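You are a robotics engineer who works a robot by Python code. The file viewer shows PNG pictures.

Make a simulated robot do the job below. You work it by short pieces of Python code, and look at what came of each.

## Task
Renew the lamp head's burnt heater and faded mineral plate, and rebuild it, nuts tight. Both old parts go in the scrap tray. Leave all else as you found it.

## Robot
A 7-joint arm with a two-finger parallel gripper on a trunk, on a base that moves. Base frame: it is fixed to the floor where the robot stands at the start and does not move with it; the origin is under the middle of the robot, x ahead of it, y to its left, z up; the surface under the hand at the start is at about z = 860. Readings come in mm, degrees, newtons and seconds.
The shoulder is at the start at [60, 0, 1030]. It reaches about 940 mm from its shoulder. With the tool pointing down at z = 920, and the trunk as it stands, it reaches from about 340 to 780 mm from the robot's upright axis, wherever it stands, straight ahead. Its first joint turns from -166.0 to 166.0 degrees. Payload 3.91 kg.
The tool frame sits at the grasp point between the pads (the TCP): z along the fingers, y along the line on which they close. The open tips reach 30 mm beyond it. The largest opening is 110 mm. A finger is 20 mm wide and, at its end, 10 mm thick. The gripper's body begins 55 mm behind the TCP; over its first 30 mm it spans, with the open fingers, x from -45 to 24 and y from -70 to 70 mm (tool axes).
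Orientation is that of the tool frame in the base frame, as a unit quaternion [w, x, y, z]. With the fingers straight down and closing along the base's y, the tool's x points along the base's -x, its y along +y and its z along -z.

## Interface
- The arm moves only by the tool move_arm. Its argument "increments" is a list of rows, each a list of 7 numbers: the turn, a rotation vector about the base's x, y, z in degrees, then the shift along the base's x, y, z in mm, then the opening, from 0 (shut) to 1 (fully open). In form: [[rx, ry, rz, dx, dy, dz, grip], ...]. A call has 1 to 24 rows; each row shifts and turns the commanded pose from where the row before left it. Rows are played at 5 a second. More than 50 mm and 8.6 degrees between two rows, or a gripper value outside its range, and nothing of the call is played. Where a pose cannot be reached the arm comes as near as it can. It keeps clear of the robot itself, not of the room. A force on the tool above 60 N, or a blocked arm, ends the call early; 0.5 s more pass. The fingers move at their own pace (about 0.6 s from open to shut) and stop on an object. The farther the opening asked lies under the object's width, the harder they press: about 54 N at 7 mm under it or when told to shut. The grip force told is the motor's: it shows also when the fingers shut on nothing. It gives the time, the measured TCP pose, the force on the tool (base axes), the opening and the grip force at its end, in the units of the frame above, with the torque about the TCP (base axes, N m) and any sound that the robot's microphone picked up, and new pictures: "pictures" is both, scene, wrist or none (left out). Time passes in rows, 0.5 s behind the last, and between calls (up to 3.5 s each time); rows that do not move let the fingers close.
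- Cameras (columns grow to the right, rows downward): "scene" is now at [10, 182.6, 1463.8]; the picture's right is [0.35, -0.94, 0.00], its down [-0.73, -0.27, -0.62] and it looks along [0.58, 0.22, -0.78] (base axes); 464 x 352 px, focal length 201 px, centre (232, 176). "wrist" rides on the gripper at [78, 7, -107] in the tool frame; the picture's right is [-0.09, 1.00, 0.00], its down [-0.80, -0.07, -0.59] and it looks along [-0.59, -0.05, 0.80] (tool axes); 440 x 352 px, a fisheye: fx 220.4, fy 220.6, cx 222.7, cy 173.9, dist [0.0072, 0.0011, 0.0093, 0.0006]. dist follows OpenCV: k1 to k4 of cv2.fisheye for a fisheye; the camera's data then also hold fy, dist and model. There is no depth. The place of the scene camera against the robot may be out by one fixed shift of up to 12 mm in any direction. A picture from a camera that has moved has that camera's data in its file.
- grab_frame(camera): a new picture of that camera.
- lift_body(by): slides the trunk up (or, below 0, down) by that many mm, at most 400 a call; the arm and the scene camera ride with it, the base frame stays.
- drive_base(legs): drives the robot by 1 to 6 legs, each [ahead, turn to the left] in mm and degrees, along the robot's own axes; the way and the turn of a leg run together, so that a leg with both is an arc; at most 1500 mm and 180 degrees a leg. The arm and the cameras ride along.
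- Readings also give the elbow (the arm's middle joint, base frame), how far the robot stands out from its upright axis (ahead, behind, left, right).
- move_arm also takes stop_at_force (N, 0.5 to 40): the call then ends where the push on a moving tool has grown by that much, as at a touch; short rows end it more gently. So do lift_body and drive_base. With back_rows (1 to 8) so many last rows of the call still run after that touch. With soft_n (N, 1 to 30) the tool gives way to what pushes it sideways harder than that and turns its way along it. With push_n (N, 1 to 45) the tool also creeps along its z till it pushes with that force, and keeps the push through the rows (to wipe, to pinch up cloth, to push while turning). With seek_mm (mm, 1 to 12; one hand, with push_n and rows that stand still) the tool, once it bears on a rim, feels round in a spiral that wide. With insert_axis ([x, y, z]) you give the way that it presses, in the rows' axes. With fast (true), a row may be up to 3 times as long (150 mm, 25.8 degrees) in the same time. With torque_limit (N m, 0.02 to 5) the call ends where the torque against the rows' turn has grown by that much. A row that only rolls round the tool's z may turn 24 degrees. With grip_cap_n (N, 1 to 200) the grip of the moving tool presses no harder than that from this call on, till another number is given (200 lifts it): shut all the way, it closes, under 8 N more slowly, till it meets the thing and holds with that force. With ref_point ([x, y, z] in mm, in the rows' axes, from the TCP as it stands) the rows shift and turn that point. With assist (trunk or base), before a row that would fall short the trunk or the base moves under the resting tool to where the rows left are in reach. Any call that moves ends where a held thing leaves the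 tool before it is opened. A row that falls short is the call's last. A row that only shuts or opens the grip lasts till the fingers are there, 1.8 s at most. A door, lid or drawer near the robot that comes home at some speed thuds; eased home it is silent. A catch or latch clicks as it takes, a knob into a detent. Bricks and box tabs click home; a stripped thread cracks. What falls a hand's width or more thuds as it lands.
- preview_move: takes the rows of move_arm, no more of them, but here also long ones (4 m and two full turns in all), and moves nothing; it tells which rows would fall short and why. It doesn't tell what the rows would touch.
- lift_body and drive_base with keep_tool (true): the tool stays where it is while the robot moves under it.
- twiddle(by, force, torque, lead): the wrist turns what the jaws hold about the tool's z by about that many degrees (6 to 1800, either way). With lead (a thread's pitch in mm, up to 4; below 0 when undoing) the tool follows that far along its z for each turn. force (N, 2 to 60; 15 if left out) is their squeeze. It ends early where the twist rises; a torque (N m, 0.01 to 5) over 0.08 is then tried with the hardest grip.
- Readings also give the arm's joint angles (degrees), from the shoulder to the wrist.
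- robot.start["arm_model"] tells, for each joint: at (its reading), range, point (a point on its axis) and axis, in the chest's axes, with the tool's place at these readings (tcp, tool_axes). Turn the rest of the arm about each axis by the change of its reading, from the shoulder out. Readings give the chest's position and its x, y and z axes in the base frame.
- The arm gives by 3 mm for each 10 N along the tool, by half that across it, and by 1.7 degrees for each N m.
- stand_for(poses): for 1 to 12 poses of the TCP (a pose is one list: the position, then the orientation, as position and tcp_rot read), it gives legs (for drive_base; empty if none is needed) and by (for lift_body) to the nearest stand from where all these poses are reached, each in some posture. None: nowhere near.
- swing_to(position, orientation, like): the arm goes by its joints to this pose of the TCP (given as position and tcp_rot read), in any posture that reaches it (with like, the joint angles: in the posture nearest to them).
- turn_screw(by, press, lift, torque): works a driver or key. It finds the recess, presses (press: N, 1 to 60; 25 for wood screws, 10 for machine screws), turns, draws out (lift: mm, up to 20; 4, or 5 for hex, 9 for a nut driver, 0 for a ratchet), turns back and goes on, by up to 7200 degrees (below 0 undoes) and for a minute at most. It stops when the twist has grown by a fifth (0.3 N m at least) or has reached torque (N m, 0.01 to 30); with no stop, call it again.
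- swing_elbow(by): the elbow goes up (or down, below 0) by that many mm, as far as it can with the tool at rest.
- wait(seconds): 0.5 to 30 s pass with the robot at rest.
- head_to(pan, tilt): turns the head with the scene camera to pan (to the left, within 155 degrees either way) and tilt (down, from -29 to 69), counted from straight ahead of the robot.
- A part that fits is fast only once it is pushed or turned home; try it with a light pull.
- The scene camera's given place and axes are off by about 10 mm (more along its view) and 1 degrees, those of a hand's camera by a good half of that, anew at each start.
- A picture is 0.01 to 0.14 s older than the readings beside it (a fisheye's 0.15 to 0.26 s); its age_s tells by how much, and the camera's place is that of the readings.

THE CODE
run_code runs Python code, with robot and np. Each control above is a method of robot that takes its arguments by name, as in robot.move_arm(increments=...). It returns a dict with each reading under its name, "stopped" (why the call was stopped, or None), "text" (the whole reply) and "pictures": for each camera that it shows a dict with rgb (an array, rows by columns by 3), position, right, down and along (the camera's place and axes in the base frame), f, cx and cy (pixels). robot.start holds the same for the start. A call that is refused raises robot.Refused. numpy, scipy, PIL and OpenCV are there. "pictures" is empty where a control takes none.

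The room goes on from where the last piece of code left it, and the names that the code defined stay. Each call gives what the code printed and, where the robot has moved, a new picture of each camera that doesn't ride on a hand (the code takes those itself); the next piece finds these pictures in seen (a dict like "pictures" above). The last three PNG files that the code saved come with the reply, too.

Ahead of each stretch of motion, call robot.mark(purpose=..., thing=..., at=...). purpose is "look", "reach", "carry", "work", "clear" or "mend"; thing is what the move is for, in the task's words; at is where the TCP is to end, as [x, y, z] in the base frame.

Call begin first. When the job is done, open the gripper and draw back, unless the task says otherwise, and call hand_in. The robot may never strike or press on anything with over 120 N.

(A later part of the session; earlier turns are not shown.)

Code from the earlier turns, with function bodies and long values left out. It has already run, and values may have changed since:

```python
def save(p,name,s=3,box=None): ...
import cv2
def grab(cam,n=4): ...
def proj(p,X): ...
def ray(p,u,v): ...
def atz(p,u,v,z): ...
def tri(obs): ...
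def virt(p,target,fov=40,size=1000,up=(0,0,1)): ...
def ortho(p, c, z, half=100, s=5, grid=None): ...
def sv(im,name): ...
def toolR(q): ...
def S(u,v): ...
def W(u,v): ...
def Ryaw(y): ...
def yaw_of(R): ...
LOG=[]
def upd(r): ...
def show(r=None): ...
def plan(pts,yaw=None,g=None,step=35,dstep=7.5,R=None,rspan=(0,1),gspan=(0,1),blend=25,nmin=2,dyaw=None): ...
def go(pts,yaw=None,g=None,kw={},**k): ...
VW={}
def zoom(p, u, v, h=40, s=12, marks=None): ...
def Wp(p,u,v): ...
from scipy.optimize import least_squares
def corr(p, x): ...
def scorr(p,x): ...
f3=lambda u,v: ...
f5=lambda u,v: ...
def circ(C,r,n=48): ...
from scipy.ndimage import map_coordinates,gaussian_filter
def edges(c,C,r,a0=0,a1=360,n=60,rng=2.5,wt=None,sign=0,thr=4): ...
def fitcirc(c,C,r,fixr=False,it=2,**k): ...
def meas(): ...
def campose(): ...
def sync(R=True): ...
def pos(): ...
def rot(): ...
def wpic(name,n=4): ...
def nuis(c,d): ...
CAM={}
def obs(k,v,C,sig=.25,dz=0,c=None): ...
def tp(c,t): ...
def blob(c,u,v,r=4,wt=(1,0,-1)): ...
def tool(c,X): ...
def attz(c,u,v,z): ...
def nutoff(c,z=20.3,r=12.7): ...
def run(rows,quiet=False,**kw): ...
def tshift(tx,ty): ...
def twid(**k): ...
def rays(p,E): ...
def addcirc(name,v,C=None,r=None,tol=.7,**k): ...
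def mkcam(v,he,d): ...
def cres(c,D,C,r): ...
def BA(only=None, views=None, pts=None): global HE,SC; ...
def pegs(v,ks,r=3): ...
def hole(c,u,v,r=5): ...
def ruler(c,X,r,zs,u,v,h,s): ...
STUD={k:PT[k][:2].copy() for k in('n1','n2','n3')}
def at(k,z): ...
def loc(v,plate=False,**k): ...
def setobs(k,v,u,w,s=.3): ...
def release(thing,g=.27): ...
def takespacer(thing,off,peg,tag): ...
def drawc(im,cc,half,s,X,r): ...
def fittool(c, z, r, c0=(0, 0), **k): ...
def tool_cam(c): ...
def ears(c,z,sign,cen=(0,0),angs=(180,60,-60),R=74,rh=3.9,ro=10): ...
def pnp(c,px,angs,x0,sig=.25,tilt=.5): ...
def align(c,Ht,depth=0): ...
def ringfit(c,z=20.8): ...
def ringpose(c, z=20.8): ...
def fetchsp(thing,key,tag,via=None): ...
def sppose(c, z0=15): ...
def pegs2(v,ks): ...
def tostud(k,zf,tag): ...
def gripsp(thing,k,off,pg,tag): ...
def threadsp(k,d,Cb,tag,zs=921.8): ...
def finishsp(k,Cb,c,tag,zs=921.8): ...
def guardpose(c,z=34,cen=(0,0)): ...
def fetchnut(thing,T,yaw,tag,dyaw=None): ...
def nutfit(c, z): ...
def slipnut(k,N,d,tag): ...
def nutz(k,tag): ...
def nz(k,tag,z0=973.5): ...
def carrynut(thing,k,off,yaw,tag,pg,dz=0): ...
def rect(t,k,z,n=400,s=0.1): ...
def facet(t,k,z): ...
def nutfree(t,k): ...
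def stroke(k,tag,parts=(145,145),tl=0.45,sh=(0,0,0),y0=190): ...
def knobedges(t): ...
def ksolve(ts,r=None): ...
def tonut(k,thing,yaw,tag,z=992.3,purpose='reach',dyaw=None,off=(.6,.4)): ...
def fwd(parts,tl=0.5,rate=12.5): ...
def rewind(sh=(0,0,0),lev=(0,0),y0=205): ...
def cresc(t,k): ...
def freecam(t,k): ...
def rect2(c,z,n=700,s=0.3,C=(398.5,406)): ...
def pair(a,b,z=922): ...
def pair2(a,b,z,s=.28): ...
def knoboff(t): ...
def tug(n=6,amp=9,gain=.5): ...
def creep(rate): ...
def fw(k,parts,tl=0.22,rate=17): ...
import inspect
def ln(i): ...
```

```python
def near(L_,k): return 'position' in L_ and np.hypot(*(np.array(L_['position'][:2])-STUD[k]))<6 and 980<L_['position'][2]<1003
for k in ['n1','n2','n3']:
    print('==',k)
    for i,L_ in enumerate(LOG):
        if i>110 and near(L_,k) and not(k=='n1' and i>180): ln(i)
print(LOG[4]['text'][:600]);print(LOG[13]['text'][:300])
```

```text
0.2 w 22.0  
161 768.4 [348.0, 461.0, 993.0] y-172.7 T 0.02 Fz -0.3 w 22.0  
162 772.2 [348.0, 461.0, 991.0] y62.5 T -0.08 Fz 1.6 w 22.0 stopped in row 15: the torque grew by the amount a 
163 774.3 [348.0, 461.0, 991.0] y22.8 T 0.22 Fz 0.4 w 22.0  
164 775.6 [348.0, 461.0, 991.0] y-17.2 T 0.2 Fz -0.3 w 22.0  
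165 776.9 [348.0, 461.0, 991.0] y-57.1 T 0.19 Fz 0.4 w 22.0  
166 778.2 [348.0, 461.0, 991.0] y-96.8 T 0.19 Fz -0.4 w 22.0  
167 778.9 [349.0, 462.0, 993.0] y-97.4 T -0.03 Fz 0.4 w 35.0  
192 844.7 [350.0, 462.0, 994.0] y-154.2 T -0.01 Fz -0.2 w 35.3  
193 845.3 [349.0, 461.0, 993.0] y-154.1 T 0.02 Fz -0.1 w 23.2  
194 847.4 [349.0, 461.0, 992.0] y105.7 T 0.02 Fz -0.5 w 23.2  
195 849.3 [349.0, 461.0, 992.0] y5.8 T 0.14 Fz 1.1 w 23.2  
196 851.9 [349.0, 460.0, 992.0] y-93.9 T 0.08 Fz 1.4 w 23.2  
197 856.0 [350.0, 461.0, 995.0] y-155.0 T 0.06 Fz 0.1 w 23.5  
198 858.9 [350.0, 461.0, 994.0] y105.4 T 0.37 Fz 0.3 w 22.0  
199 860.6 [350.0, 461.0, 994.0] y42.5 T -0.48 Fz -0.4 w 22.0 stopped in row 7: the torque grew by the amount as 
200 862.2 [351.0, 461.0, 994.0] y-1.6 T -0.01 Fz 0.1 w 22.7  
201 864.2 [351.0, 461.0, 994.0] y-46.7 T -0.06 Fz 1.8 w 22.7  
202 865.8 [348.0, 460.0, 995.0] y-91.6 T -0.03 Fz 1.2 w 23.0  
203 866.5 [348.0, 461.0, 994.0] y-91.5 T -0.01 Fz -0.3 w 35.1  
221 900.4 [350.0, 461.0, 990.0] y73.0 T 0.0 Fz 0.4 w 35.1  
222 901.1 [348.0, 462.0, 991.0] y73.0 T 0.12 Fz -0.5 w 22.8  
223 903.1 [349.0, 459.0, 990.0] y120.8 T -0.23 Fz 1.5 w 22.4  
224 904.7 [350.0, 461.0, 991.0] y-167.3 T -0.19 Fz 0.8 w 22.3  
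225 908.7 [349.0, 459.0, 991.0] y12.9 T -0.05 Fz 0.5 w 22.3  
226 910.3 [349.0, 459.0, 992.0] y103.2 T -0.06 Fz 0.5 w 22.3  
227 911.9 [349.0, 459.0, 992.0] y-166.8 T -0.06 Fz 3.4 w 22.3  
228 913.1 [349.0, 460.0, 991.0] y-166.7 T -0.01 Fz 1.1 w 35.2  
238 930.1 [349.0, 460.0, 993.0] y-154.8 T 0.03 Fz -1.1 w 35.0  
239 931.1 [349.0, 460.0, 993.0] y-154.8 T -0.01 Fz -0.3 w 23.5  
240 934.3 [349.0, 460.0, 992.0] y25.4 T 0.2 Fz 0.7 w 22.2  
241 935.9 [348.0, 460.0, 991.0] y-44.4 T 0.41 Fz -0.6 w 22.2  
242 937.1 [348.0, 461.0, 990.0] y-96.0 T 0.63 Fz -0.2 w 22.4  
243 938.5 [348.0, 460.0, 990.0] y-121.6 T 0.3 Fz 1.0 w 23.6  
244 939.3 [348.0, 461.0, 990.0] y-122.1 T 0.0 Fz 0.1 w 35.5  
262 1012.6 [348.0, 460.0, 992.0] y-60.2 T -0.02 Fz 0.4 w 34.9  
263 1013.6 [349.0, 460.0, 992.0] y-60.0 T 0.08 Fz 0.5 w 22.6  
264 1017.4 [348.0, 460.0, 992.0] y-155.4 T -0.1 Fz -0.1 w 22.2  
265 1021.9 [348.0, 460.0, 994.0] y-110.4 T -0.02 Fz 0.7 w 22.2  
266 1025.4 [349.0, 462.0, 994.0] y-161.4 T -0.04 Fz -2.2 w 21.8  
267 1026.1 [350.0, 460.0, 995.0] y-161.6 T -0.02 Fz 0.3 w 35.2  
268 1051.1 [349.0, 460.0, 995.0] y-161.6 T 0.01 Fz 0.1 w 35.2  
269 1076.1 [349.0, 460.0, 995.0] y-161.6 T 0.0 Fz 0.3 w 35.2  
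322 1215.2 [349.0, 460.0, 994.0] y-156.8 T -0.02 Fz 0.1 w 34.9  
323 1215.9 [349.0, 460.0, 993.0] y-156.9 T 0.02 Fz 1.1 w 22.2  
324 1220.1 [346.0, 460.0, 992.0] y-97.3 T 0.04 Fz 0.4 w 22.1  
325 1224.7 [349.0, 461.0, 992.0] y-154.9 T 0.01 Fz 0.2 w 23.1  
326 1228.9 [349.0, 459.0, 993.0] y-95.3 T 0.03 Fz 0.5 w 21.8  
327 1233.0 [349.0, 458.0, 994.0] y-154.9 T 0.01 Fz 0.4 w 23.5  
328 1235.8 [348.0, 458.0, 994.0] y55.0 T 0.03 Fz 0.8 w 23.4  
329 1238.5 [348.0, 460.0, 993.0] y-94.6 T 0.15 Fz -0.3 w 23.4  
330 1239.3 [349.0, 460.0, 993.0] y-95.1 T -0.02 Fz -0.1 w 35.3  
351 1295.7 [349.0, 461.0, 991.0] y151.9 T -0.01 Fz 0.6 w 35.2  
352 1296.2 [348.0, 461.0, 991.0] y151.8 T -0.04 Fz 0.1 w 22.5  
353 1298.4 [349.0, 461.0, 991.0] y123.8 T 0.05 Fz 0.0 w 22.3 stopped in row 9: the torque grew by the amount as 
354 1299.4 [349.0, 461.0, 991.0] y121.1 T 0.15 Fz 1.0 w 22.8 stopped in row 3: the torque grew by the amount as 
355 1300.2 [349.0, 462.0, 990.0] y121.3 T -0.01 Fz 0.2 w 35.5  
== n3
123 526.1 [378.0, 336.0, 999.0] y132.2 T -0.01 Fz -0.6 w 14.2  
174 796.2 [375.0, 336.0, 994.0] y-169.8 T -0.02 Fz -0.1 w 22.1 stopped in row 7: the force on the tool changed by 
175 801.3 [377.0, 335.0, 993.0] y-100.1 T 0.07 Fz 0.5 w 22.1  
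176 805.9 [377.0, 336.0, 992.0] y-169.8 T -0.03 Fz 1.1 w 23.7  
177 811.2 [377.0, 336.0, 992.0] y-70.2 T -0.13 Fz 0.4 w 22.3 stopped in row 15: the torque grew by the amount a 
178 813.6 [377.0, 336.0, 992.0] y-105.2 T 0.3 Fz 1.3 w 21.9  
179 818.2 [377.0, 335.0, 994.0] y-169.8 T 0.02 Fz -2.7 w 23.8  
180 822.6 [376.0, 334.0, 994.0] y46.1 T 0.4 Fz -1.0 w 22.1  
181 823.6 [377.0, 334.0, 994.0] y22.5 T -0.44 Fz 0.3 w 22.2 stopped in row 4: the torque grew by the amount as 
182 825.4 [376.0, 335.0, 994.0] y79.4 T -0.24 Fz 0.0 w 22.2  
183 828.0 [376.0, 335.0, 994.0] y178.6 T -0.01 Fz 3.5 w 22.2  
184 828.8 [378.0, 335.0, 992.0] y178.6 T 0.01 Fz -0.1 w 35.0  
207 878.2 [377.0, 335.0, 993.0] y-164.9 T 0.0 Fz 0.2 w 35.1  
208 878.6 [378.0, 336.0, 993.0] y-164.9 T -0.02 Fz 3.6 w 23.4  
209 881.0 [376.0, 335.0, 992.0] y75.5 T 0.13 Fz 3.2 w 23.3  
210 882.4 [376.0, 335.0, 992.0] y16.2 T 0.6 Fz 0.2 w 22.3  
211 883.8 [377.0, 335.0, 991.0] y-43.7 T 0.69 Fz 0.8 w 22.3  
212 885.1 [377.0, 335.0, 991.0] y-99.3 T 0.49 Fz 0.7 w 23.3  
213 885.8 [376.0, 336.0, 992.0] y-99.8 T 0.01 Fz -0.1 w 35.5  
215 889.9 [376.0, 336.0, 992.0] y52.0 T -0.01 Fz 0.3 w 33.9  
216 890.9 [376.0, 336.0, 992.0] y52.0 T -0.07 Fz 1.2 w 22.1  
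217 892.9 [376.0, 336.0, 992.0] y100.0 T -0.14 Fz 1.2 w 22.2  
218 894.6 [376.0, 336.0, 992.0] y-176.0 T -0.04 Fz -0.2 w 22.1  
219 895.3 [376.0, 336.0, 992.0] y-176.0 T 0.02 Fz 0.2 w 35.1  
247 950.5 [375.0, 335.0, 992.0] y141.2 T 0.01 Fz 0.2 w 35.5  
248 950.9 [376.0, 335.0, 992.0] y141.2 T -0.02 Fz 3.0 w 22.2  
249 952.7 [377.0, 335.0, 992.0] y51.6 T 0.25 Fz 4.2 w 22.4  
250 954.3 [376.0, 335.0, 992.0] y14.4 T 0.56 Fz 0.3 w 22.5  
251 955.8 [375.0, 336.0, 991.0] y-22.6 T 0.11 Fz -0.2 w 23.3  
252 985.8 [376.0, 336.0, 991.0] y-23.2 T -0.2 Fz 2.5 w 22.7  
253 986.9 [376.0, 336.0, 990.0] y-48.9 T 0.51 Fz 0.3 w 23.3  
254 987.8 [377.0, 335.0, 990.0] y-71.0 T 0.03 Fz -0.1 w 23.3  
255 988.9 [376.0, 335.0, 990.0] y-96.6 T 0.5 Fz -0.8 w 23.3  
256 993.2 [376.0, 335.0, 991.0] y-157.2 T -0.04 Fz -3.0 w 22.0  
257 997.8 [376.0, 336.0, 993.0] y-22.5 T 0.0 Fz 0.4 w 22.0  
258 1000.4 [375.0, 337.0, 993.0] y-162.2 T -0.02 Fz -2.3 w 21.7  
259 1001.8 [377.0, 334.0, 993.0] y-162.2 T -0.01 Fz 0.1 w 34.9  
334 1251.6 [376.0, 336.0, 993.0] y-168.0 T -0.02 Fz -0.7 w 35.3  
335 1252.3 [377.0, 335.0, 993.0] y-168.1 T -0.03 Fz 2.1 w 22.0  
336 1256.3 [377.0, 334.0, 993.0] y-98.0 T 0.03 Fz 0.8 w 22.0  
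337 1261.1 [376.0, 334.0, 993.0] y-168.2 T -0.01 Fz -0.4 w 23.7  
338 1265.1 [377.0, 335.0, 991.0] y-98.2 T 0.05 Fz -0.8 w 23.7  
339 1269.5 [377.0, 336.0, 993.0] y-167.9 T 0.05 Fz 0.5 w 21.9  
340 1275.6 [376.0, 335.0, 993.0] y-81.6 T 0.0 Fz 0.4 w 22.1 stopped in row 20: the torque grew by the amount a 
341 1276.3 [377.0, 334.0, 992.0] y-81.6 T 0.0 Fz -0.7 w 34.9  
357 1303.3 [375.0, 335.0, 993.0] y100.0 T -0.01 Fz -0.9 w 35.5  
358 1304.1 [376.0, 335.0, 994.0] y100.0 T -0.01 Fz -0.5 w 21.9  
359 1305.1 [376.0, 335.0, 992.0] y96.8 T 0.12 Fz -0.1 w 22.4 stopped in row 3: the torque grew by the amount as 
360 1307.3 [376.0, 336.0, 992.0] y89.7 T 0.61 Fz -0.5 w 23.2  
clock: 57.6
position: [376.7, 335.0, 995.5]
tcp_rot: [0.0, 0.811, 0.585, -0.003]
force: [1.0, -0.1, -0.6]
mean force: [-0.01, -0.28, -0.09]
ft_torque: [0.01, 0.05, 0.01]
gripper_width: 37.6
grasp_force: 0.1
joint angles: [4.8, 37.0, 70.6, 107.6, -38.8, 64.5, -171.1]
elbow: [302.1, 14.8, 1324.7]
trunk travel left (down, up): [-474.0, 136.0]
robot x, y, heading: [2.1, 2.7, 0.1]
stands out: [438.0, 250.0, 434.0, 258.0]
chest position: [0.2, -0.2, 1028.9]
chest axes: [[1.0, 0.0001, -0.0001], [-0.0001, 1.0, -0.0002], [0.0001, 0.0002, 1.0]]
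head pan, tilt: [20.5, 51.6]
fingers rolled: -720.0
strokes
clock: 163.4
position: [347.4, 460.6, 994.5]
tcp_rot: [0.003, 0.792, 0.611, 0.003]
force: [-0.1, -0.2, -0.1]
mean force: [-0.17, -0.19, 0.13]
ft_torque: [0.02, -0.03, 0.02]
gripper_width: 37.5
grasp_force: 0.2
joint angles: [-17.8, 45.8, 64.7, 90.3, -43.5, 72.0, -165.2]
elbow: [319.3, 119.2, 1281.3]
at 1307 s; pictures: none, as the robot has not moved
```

```python
for i,L_ in enumerate(LOG):
    if 125<i<186 and near(L_,'n1'): ln(i)
from PIL import Image,ImageDraw
items=[('W3','n3'),('W10','n2'),('W9','n2'),('W15','n1'),('W168','n3'),('W167','n2'),('W166','n2'),('W165','n1'),('W163','n3'),('W161','n2'),('W164','n1'),('W95','n1'),('W130','n3'),('W131','n2'),('W133','n1'),('W118','n1')]
tiles=[]
for t,k in items:
    uv=proj(CAM[t],at(k,972.8));u,v=np.round(uv).astype(int).ravel()[:2]
    im=VW[t]['rgb'][v-11:v+11,u-11:u+11]
    im=cv2.resize(np.clip(im*1.6,0,255).astype(np.uint8),None,fx=11,fy=11,interpolation=cv2.INTER_CUBIC)
    im=np.ascontiguousarray(im);cv2.putText(im,t+' '+k+' %d'%yaw_of(VW[t]['R']),(4,16),0,.55,(255,255,255),1);tiles.append(im)
M=np.vstack([np.hstack(tiles[i:i+4]) for i in range(0,16,4)]);Image.fromarray(M).save('a.png')
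```

```text
138 556.8 [471.0, 422.0, 994.0] y-166.2 T 0.0 Fz 0.4 w 22.3 stopped in row 7: the force on the tool changed by 
139 621.8 [471.0, 422.0, 988.0] y-116.5 T 0.0 Fz -0.1 w 35.9  {'fingers rolled': 1210.0, 'strokes': 8}
140 622.2 [471.0, 423.0, 991.0] y-116.5 T 0.0 Fz 0.9 w 35.9  
141 649.6 [470.0, 423.0, 991.0] y-116.7 T -0.01 Fz 1.3 w 37.2  {'fingers rolled': 360.0, 'strokes': 3}
142 652.3 [472.0, 423.0, 992.0] y27.5 T 0.24 Fz 0.2 w 23.3  
143 659.0 [472.0, 423.0, 992.0] y-116.2 T 0.3 Fz 0.5 w 23.8  
144 660.6 [472.0, 422.0, 992.0] y-128.6 T -0.06 Fz 0.2 w 23.2  
145 661.6 [469.0, 422.0, 992.0] y-137.7 T -0.01 Fz -0.5 w 21.9  
146 662.6 [469.0, 422.0, 992.0] y-141.7 T 0.04 Fz -0.1 w 21.9 stopped in row 3: the torque grew by the amount as 
147 663.3 [470.0, 422.0, 992.0] y-141.8 T 0.0 Fz -0.1 w 35.0
at 1307 s; pictures: a.png
```

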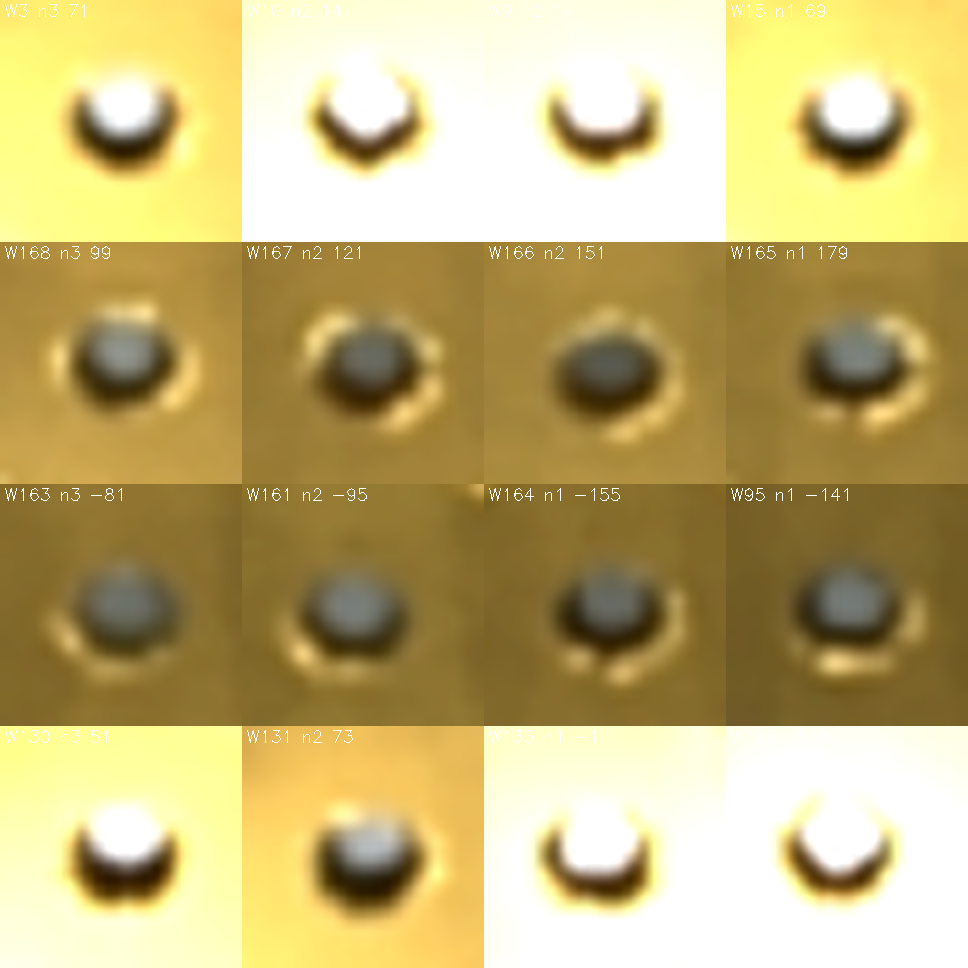

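```python
def borefit(t,k,rb=3.2,rs=3.0,rc=4.3,ret=False,ztop=972.8):
    c=CAM[t];uv=proj(c,at(k,ztop)).ravel();u0,v0=np.round(uv).astype(int);H=10;S=5
    g=(np.arange((2*H+1)*S)-(S-1)/2)/S-H
    UU,VV=np.meshgrid(u0+g,v0+g);D=rays(c,np.stack([UU.ravel(),VV.ravel()],1))
    O=c['position'];s=(ztop-O[2])/D[:,2];P0=O[:2]+D[:,:2]*s[:,None];T=D[:,:2]/-D[:,2:3]
    im=VW[t]['rgb'][v0-H:v0+H+1,u0-H:u0+H+1].astype(float)
    Y=(im@[.299,.587,.114])/255
    n=(2*H+1)*S;sg=lambda x:np.clip(x/.16+.5,0,1)
    def design(x):
        Q=P0-x[:2];r=np.hypot(*Q.T);th=np.arctan2(Q[:,1],Q[:,0])
        inb=sg(rb-r);inc=sg(rc-r);st=inb*sg(rs-np.hypot(*(Q+T*x[2]).T))
        face=1-inc;ch=inc-inb
        B=[face,face*Q[:,0]/8,face*Q[:,1]/8,st,inb-st,ch]+[ch*f(m*th) for m in(1,2,3,4) for f in(np.cos,np.sin)]
        B=np.array(B).reshape(-1,n,n)
        Bb=gaussian_filter(B,(0,x[3]*S,x[3]*S),mode='nearest');Bb=Bb+x[4]*(Bb-gaussian_filter(Bb,(0,1.2*S,1.2*S),mode='nearest'))
        return Bb[:,S//2::S,S//2::S].reshape(len(B),-1).T
    m=(np.hypot(*np.meshgrid(np.arange(-H,H+1),np.arange(-H,H+1)))<=H).ravel()
    def res(x):
        A=design(x)[m];y=Y.ravel()[m];w=np.linalg.lstsq(A,y,rcond=None)[0];return np.r_[A@w-y,(x[4]-.4)*.03]
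    Q=P0.reshape(n,n,2)[S//2::S,S//2::S];Bc=im[...,0];w=np.clip(np.median(Bc)-Bc-15,0,None)*m.reshape(Bc.shape);x0=(Q*w[...,None]).sum((0,1))/w.sum()
    best=None
    for d0 in(1.5,3.):
        s=least_squares(res,[*x0,d0,.8,.4],diff_step=None,x_scale=[.1,.1,.2,.1,.1],jac='3-point',max_nfev=40)
        if best is None or s.cost<best.cost: best=s
    return best.x,np.sqrt(2*best.cost/m.sum())*255
for t,k in [('W3','n3'),('W4','n3'),('W9','n2'),('W10','n2'),('W15','n1'),('W95','n1'),('W118','n1'),('W133','n1'),('W146','n1'),('W157','n1'),('W164','n1'),('W165','n1'),('W131','n2'),('W137','n2'),('W161','n2'),('W166','n2'),('W167','n2'),('W128','n3'),('W130','n3'),('W162','n3'),('W163','n3'),('W168','n3')]:
    try:
        x,e=borefit(t,k);print(t,k,'yaw %4d'%yaw_of(VW[t]['R']),'depth %.2f'%x[2],x[3:].round(2),'rms %.1f'%e)
    except Exception as ex: print(t,ex)
```

```text
W3 n3 yaw   71 depth 4.66 [ 1.95 -3.81] rms 18.8
W4 n3 yaw   71 depth -3.23 [ 1.72 -1.74] rms 16.2
W9 n2 yaw   14 depth 40.19 [ 1.48 -3.52] rms 27.8
W10 n2 yaw   14 depth 26.86 [ 1.54 -4.13] rms 27.8
W15 n1 yaw   69 depth -36.05 [ 1.83 -3.76] rms 20.0
W95 n1 yaw -141 depth 20.60 [0.65 3.98] rms 7.5
W118 n1 yaw   40 depth -4.25 [1.74 2.35] rms 17.5
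W133 n1 yaw   -1 depth 11.52 [ 1.63 -4.24] rms 24.5
W146 n1 yaw  -45 depth 165.57 [ 0.97 13.41] rms 17.6
W157 n1 yaw -154 depth -3.88 [1.32 3.31] rms 9.2
W164 n1 yaw -155 depth -2.66 [1.08 4.2 ] rms 8.1
W165 n1 yaw  179 depth -1.67 [1.35 0.14] rms 11.3
W131 n2 yaw   73 depth 48.15 [ 0.74 -1.7 ] rms 13.2
W137 n2 yaw -122 depth -21.37 [ 1.09 -2.09] rms 5.4
W161 n2 yaw  -95 depth -2.26 [0.7  4.61] rms 7.4
W166 n2 yaw  151 depth -1.07 [ 0.71 -1.04] rms 8.0
W167 n2 yaw  121 depth 1.13 [ 1.07 -0.68] rms 9.9
W128 n3 yaw  -99 depth 47.76 [0.87 0.44] rms 4.0
W130 n3 yaw   51 depth 38.16 [ 1.53 -3.82] rms 22.6
W162 n3 yaw -167 depth -1.77 [ 0.44 -1.01] rms 6.6
W163 n3 yaw  -81 depth -1.88 [0.81 3.11] rms 5.8
W168 n3 yaw   99 depth 1.06 [1.27 0.37] rms 10.9
at 1307 s; pictures: none, as the robot has not moved
```

```python
def borefit(t,k,rb=3.2,rs=3.0,rc=4.3,ztop=972.8):
    c=CAM[t];uv=proj(c,at(k,ztop)).ravel();u0,v0=np.round(uv).astype(int);H=10;S=5
    g=(np.arange((2*H+1)*S)-(S-1)/2)/S-H
    UU,VV=np.meshgrid(u0+g,v0+g);D=rays(c,np.stack([UU.ravel(),VV.ravel()],1))@c['A'].T
    O=c['position'];s=(ztop-O[2])/D[:,2];P0=O[:2]+D[:,:2]*s[:,None]-np.array(STUD[k]);T=D[:,:2]/-D[:,2:3]
    im=VW[t]['rgb'][v0-H:v0+H+1,u0-H:u0+H+1].astype(float)
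    Y=(im@[.299,.587,.114])/255
    n=(2*H+1)*S;sg=lambda x:np.clip(x/.16+.5,0,1)
    def design(x):
        Q=P0-x[:2];r=np.hypot(*Q.T);th=np.arctan2(Q[:,1],Q[:,0])
        inb=sg(rb-r);inc=sg(rc-r);st=inb*sg(rs-np.hypot(*(Q+T*x[2]).T))
        face=1-inc;ch=inc-inb
        B=[face,face*Q[:,0]/8,face*Q[:,1]/8,st,inb-st,ch]+[ch*f(m*th) for m in(1,2,3,4) for f in(np.cos,np.sin)]
        B=np.array(B).reshape(-1,n,n)
        Bb=gaussian_filter(B,(0,x[3]*S,x[3]*S),mode='nearest');Bb=Bb+x[4]*(Bb-gaussian_filter(Bb,(0,1.2*S,1.2*S),mode='nearest'))
        return Bb[:,S//2::S,S//2::S].reshape(len(B),-1).T
    m=(np.hypot(*np.meshgrid(np.arange(-H,H+1),np.arange(-H,H+1)))<=H).ravel()
    def res(x):
        A=design(x)[m];y=Y.ravel()[m];w=np.linalg.lstsq(A,y,rcond=None)[0];return np.r_[A@w-y,(x[4]-.4)*.1]
    Q=P0.reshape(n,n,2)[S//2::S,S//2::S];Bc=im[...,0];w=np.clip(np.median(Bc)-Bc-15,0,None)*m.reshape(Bc.shape);x0=(Q*w[...,None]).sum((0,1))/w.sum()
    if Y.mean()>.6: x0=x0-T.mean(0)/np.linalg.norm(T.mean(0))*1.6
    s=least_squares(res,[*x0,2.3,.8,.4],x_scale=[.1,.1,.2,.1,.1],max_nfev=30)
    return s.x,np.sqrt(2*s.cost/m.sum())*255
LST=[('W3','n3'),('W4','n3'),('W9','n2'),('W10','n2'),('W15','n1'),('W95','n1'),('W118','n1'),('W133','n1'),('W146','n1'),('W157','n1'),('W164','n1'),('W165','n1'),('W131','n2'),('W137','n2'),('W161','n2'),('W166','n2'),('W167','n2'),('W128','n3'),('W130','n3'),('W162','n3'),('W163','n3'),('W168','n3')]
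for t,k in LST:
    try:
        x,e=borefit(t,k);print(t,k,'yaw %4d'%yaw_of(VW[t]['R']),'depth %.2f'%x[2],x[[0,1,3,4]].round(2),'rms %.1f'%e)
    except Exception as ex: print(t,ex)
```

```text
W3 n3 yaw   71 depth 3.90 [0.19 0.07 0.99 1.22] rms 7.1
W4 n3 yaw   71 depth 4.40 [0.22 0.24 1.05 0.65] rms 6.6
W9 n2 yaw   14 depth 4.10 [ 0.23 -0.18  0.98  1.4 ] rms 8.9
W10 n2 yaw   14 depth 4.37 [ 0.28 -0.09  0.99  1.48] rms 10.0
W15 n1 yaw   69 depth 4.13 [0.21 0.43 0.98 1.1 ] rms 7.6
W95 n1 yaw -141 depth 2.78 [-0.   -0.02  0.85  0.53] rms 4.5
W118 n1 yaw   40 depth 4.08 [ 0.46 -0.33  1.    1.68] rms 10.6
W133 n1 yaw   -1 depth 4.45 [ 1.04 -0.59  1.06  1.65] rms 9.5
W146 n1 yaw  -45 depth 3.36 [ 0.   -0.85  0.95  1.22] rms 8.8
W157 n1 yaw -154 depth 3.39 [-0.73  1.14  0.86  0.5 ] rms 3.8
W164 n1 yaw -155 depth 3.51 [-0.14 -0.48  0.9   0.59] rms 4.5
W165 n1 yaw  179 depth 3.19 [ 0.02 -0.48  0.89  0.42] rms 4.9
W131 n2 yaw   73 depth 3.85 [0.04 0.78 0.95 0.88] rms 4.6
W137 n2 yaw -122 depth 2.87 [-0.43 -0.09  0.95  0.26] rms 3.2
W161 n2 yaw  -95 depth 3.09 [-1.29 -0.77  0.87  0.59] rms 3.6
W166 n2 yaw  151 depth 3.56 [-0.19  0.49  0.92  0.4 ] rms 3.3
W167 n2 yaw  121 depth 3.43 [0.   0.47 0.87 0.44] rms 4.4
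W128 n3 yaw  -99 depth 2.29 [-0.38 -1.21  0.92  0.25] rms 3.1
W130 n3 yaw   51 depth 3.88 [ 0.31 -0.1   1.02  1.42] rms 6.5
W162 n3 yaw -167 depth 5.21 [-0.51 -0.91  0.93  0.45] rms 4.5
W163 n3 yaw  -81 depth 3.30 [-0.05 -0.34  0.83  0.45] rms 3.1
W168 n3 yaw   99 depth 3.25 [-0.08 -0.38  0.83  0.81] rms 4.4
at 1307 s; pictures: none, as the robot has not moved
```

```python
def prep(t,k,ztop=972.8,H=9,S=4):
    c=CAM[t];uv=proj(c,at(k,ztop)).ravel();u0,v0=np.round(uv).astype(int)
    g=(np.arange((2*H+1)*S)-(S-1)/2)/S-H
    UU,VV=np.meshgrid(u0+g,v0+g);D=rays(c,np.stack([UU.ravel(),VV.ravel()],1))@c['A'].T
    O=c['position'];s=(ztop-O[2])/D[:,2];P0=O[:2]+D[:,:2]*s[:,None]-np.array(STUD[k]);T=D[:,:2]/-D[:,2:3]
    im=VW[t]['rgb'][v0-H:v0+H+1,u0-H:u0+H+1].astype(float)/255
    m=(np.hypot(*np.meshgrid(np.arange(-H,H+1),np.arange(-H,H+1)))<=H).ravel()
    N=2*H+1;ix=np.arange(N)*S+(S-1)/2
    return dict(P0=P0,T=T,Y=(im@[.299,.587,.114]).ravel(),m=m,n=N*S,S=S,ix=ix,N=N)
def Gm(p,sig):
    W=np.exp(-.5*((np.arange(p['n'])[None]-p['ix'][:,None])/(sig*p['S']))**2);return W/W.sum(1,keepdims=True)
def bres(p,x,g,ret=False):
    rb,rs,rc,sig,amt=g;sg=lambda x:np.clip(x/.2+.5,0,1)
    Q=p['P0']-x[:2];r=np.hypot(*Q.T);th=np.arctan2(Q[:,1],Q[:,0])
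    inb=sg(rb-r);inc=sg(rc-r);st=inb*sg(rs-np.hypot(*(Q+p['T']*x[2]).T));face=1-inc;ch=inc-inb
    B=np.array([face,face*Q[:,0]/8,face*Q[:,1]/8,st,inb-st,ch]+[ch*f(m*th) for m in(1,2,3,4,5) for f in(np.cos,np.sin)]).reshape(-1,p['n'],p['n'])
    G1=Gm(p,sig);G2=Gm(p,np.hypot(sig,1.2))
    A=((1+amt)*(G1@B@G1.T)-amt*(G2@B@G2.T)).reshape(len(B),-1).T[p['m']];y=p['Y'][p['m']]
    # the bore wall is dark
    A2=np.vstack([A,np.eye(len(B))[4]*1.0]);w=np.linalg.lstsq(A2,np.r_[y,.07],rcond=None)[0]
    if ret: return w,A@w
    return np.r_[A@w-y,w[4]-.07]
PP={t:prep(t,k) for t,k in LST}
X0={t:borefit(t,k)[0][:3] for t,k in LST}
cal=['W3','W15','W95','W164','W165','W131','W161','W166','W167','W163','W168','W162']
def jr(z):
    return np.concatenate([bres(PP[t],z[5+3*i:8+3*i],z[:5])/(PP[t]['Y'].mean()+.1) for i,t in enumerate(cal)])
from scipy.sparse import lil_matrix
z0=np.r_[3.2,3.,4.3,.9,.5,np.concatenate([X0[t] for t in cal])];nr=len(jr(z0))//len(cal);Sp=lil_matrix((nr*len(cal),len(z0)));Sp[:,:5]=1
for i in range(len(cal)): Sp[i*nr:(i+1)*nr,5+3*i:8+3*i]=1
s=least_squares(jr,z0,jac_sparsity=Sp,x_scale=.1,max_nfev=40);G=s.x[:5];print(G.round(2))
for t,k in LST:
    q=least_squares(lambda x:bres(PP[t],x,G),X0[t],x_scale=.1);w,_=bres(PP[t],q.x,G,True)
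    print(t,k,'yaw %4d'%yaw_of(VW[t]['R']),'depth %.2f'%q.x[2],'rms %.1f'%(np.sqrt(2*q.cost/nr)*255),(w[[0,3,4,5]]*255).round())
```

```text
[3.18 2.18 3.92 0.97 0.35]
W3 n3 yaw   71 depth 1.59 rms 3.3 [156. 174.  15. 160.]
W4 n3 yaw   71 depth 2.23 rms 4.6 [125. 158.  19. 126.]
W9 n2 yaw   14 depth 1.79 rms 4.9 [236. 247.  28. 184.]
W10 n2 yaw   14 depth 1.91 rms 6.4 [236. 247.  31. 177.]
W15 n1 yaw   69 depth 1.59 rms 4.0 [161. 202.  12. 162.]
W95 n1 yaw -141 depth 1.23 rms 3.2 [ 61.  73.  15. 109.]
W118 n1 yaw   40 depth 1.63 rms 6.5 [243. 255.  23. 196.]
W133 n1 yaw   -1 depth 1.40 rms 6.0 [229. 241.  25. 171.]
W146 n1 yaw  -45 depth 1.22 rms 4.2 [135. 167.  14. 144.]
W157 n1 yaw -154 depth 2.03 rms 3.4 [ 71.  63.  15. 114.]
W164 n1 yaw -155 depth 1.78 rms 4.0 [ 67.  63.  16. 109.]
W165 n1 yaw  179 depth 1.73 rms 4.2 [ 78.  80.  20. 137.]
W131 n2 yaw   73 depth 2.26 rms 3.1 [132. 117.  18. 134.]
W137 n2 yaw -122 depth 1.93 rms 3.0 [64. 36. 28. 95.]
W161 n2 yaw  -95 depth 1.64 rms 2.9 [ 71.  76.  24. 103.]
W166 n2 yaw  151 depth 1.75 rms 3.3 [ 86.  53.  26. 129.]
W167 n2 yaw  121 depth 1.42 rms 4.1 [ 81.  62.  21. 142.]
W128 n3 yaw  -99 depth 0.93 rms 3.1 [71. 40. 34. 97.]
W130 n3 yaw   51 depth 3.35 rms 4.4 [210. 223.  27. 172.]
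W162 n3 yaw -167 depth 4.90 rms 4.1 [ 73.  32.  40. 122.]
W163 n3 yaw  -81 depth 1.68 rms 3.1 [ 69.  68.  35. 101.]
W168 n3 yaw   99 depth 1.23 rms 3.5 [ 95.  87.  14. 145.]
at 1307 s; pictures: none, as the robot has not moved
```

```python
END=np.array([352.,262.,1100.])
robot.mark(purpose='clear',thing='near nut',at=END.tolist())
run([[0,0,0,0,0,0,.32]]*2,quiet=True)
wpic('W169',6);c=loc('W169');nutfree('W169','n3')
P=pos();y=yaw_of(rot())
r=go([[*P[:2],1035],END],y,0.5,step=26,blend=20)
p=wpic('W170',6)
Image.fromarray(cv2.resize(VW['W170']['rgb'].astype(np.uint8),None,fx=2.4,fy=2.4,interpolation=cv2.INTER_CUBIC)).save('a.png')
S9=grab('scene',8);im=S9['rgb'].astype(np.uint8)
Image.fromarray(cv2.resize(im[120:240,80:370],None,fx=5,fy=5,interpolation=cv2.INTER_CUBIC)).save('b.png')
im0=robot.start['pictures']['scene']['rgb']
Image.fromarray(cv2.resize(im0[120:240,80:370],None,fx=5,fy=5,interpolation=cv2.INTER_CUBIC)).save('c.png')
```

```text
rim 94 0.2
W169 [375.9 336.3 992. ] [0.5 0.3 0.4] read [376.6 336.2 991.9] cmd [376.8 336.1 992.2] [ 0.0003 -0.0007 -1.    ] yaw 88.60
{}
W169 n3 top 972.25 +-0.62 r 12.86 hand [376.1 336.2 992. ] yaw 89.0 (88.6) w 34.8
t 1310.2 p [350.7, 261.6, 1099.8] yaw 88.7 zt [ 0.001  0.001 -1.   ] F [-0.5, 0.2, 0.1] T [0.03, -0.02, 0.0] w 55.2 gf 0.0 j [-41.9, 2.3, 0.1, 110.3, 0.0, 67.3, -46.7] stop None
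   cmd [ 352.  262. 1100.]
at 1310 s; pictures: scene, a.png, b.png, c.png
```

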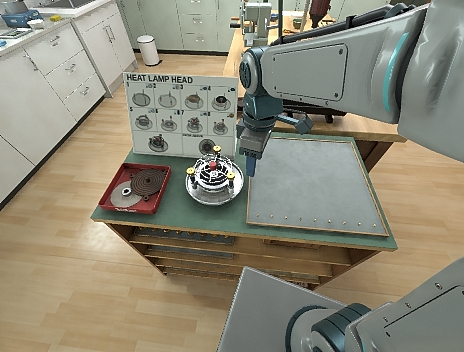

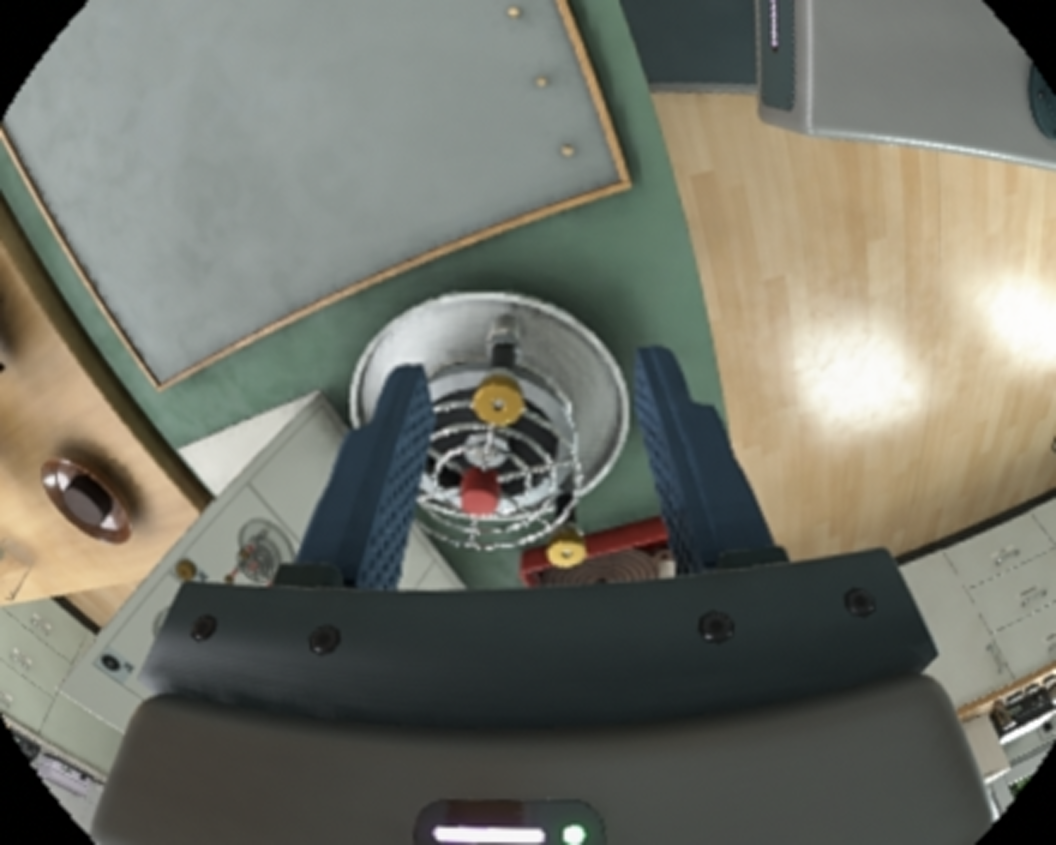

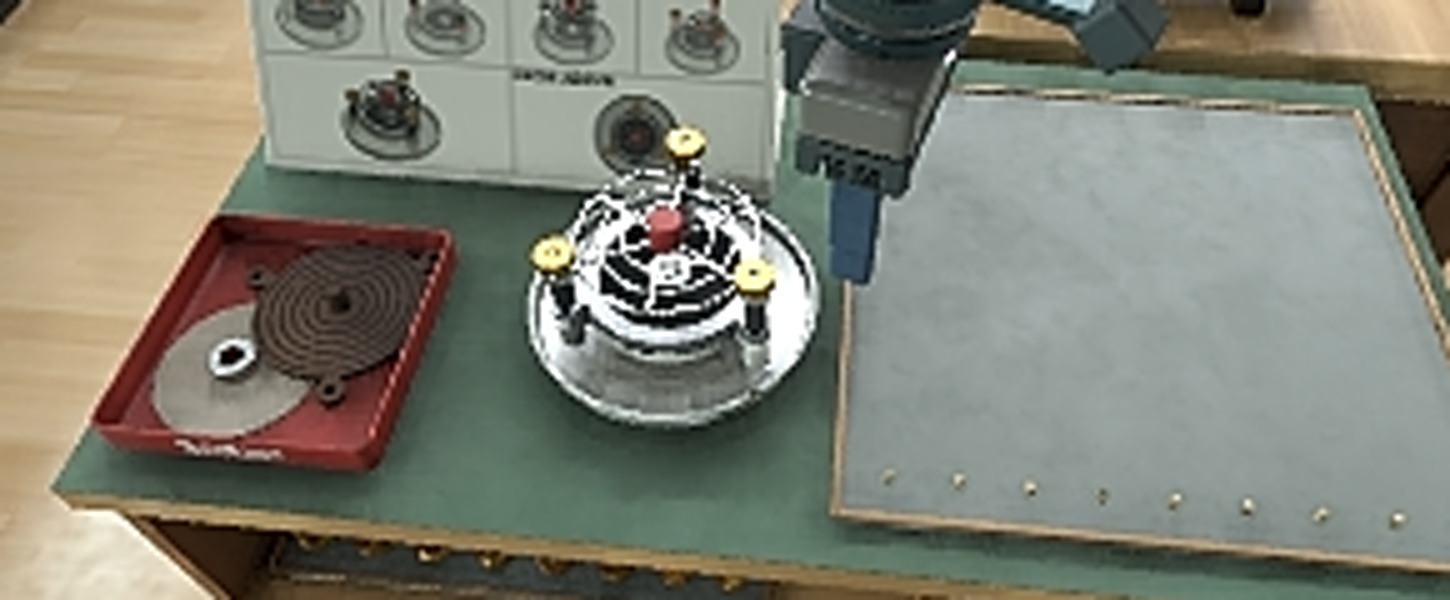

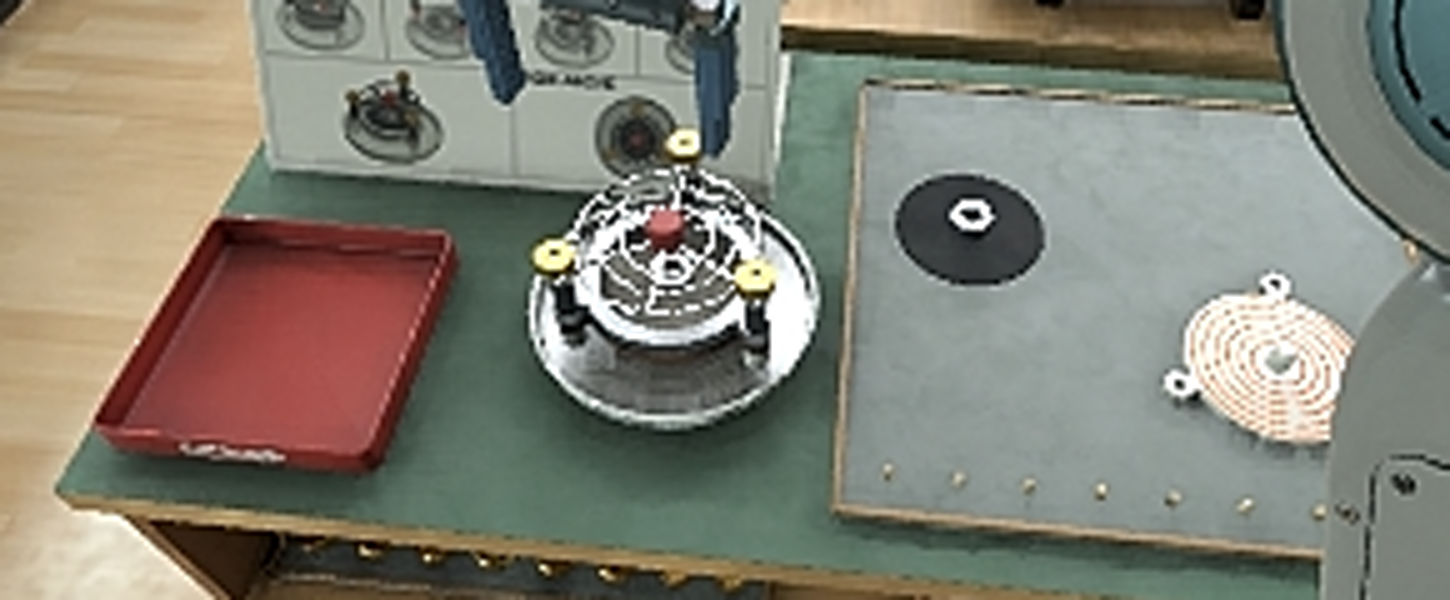

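Request:
hand_in()

```text
Handed in.
```

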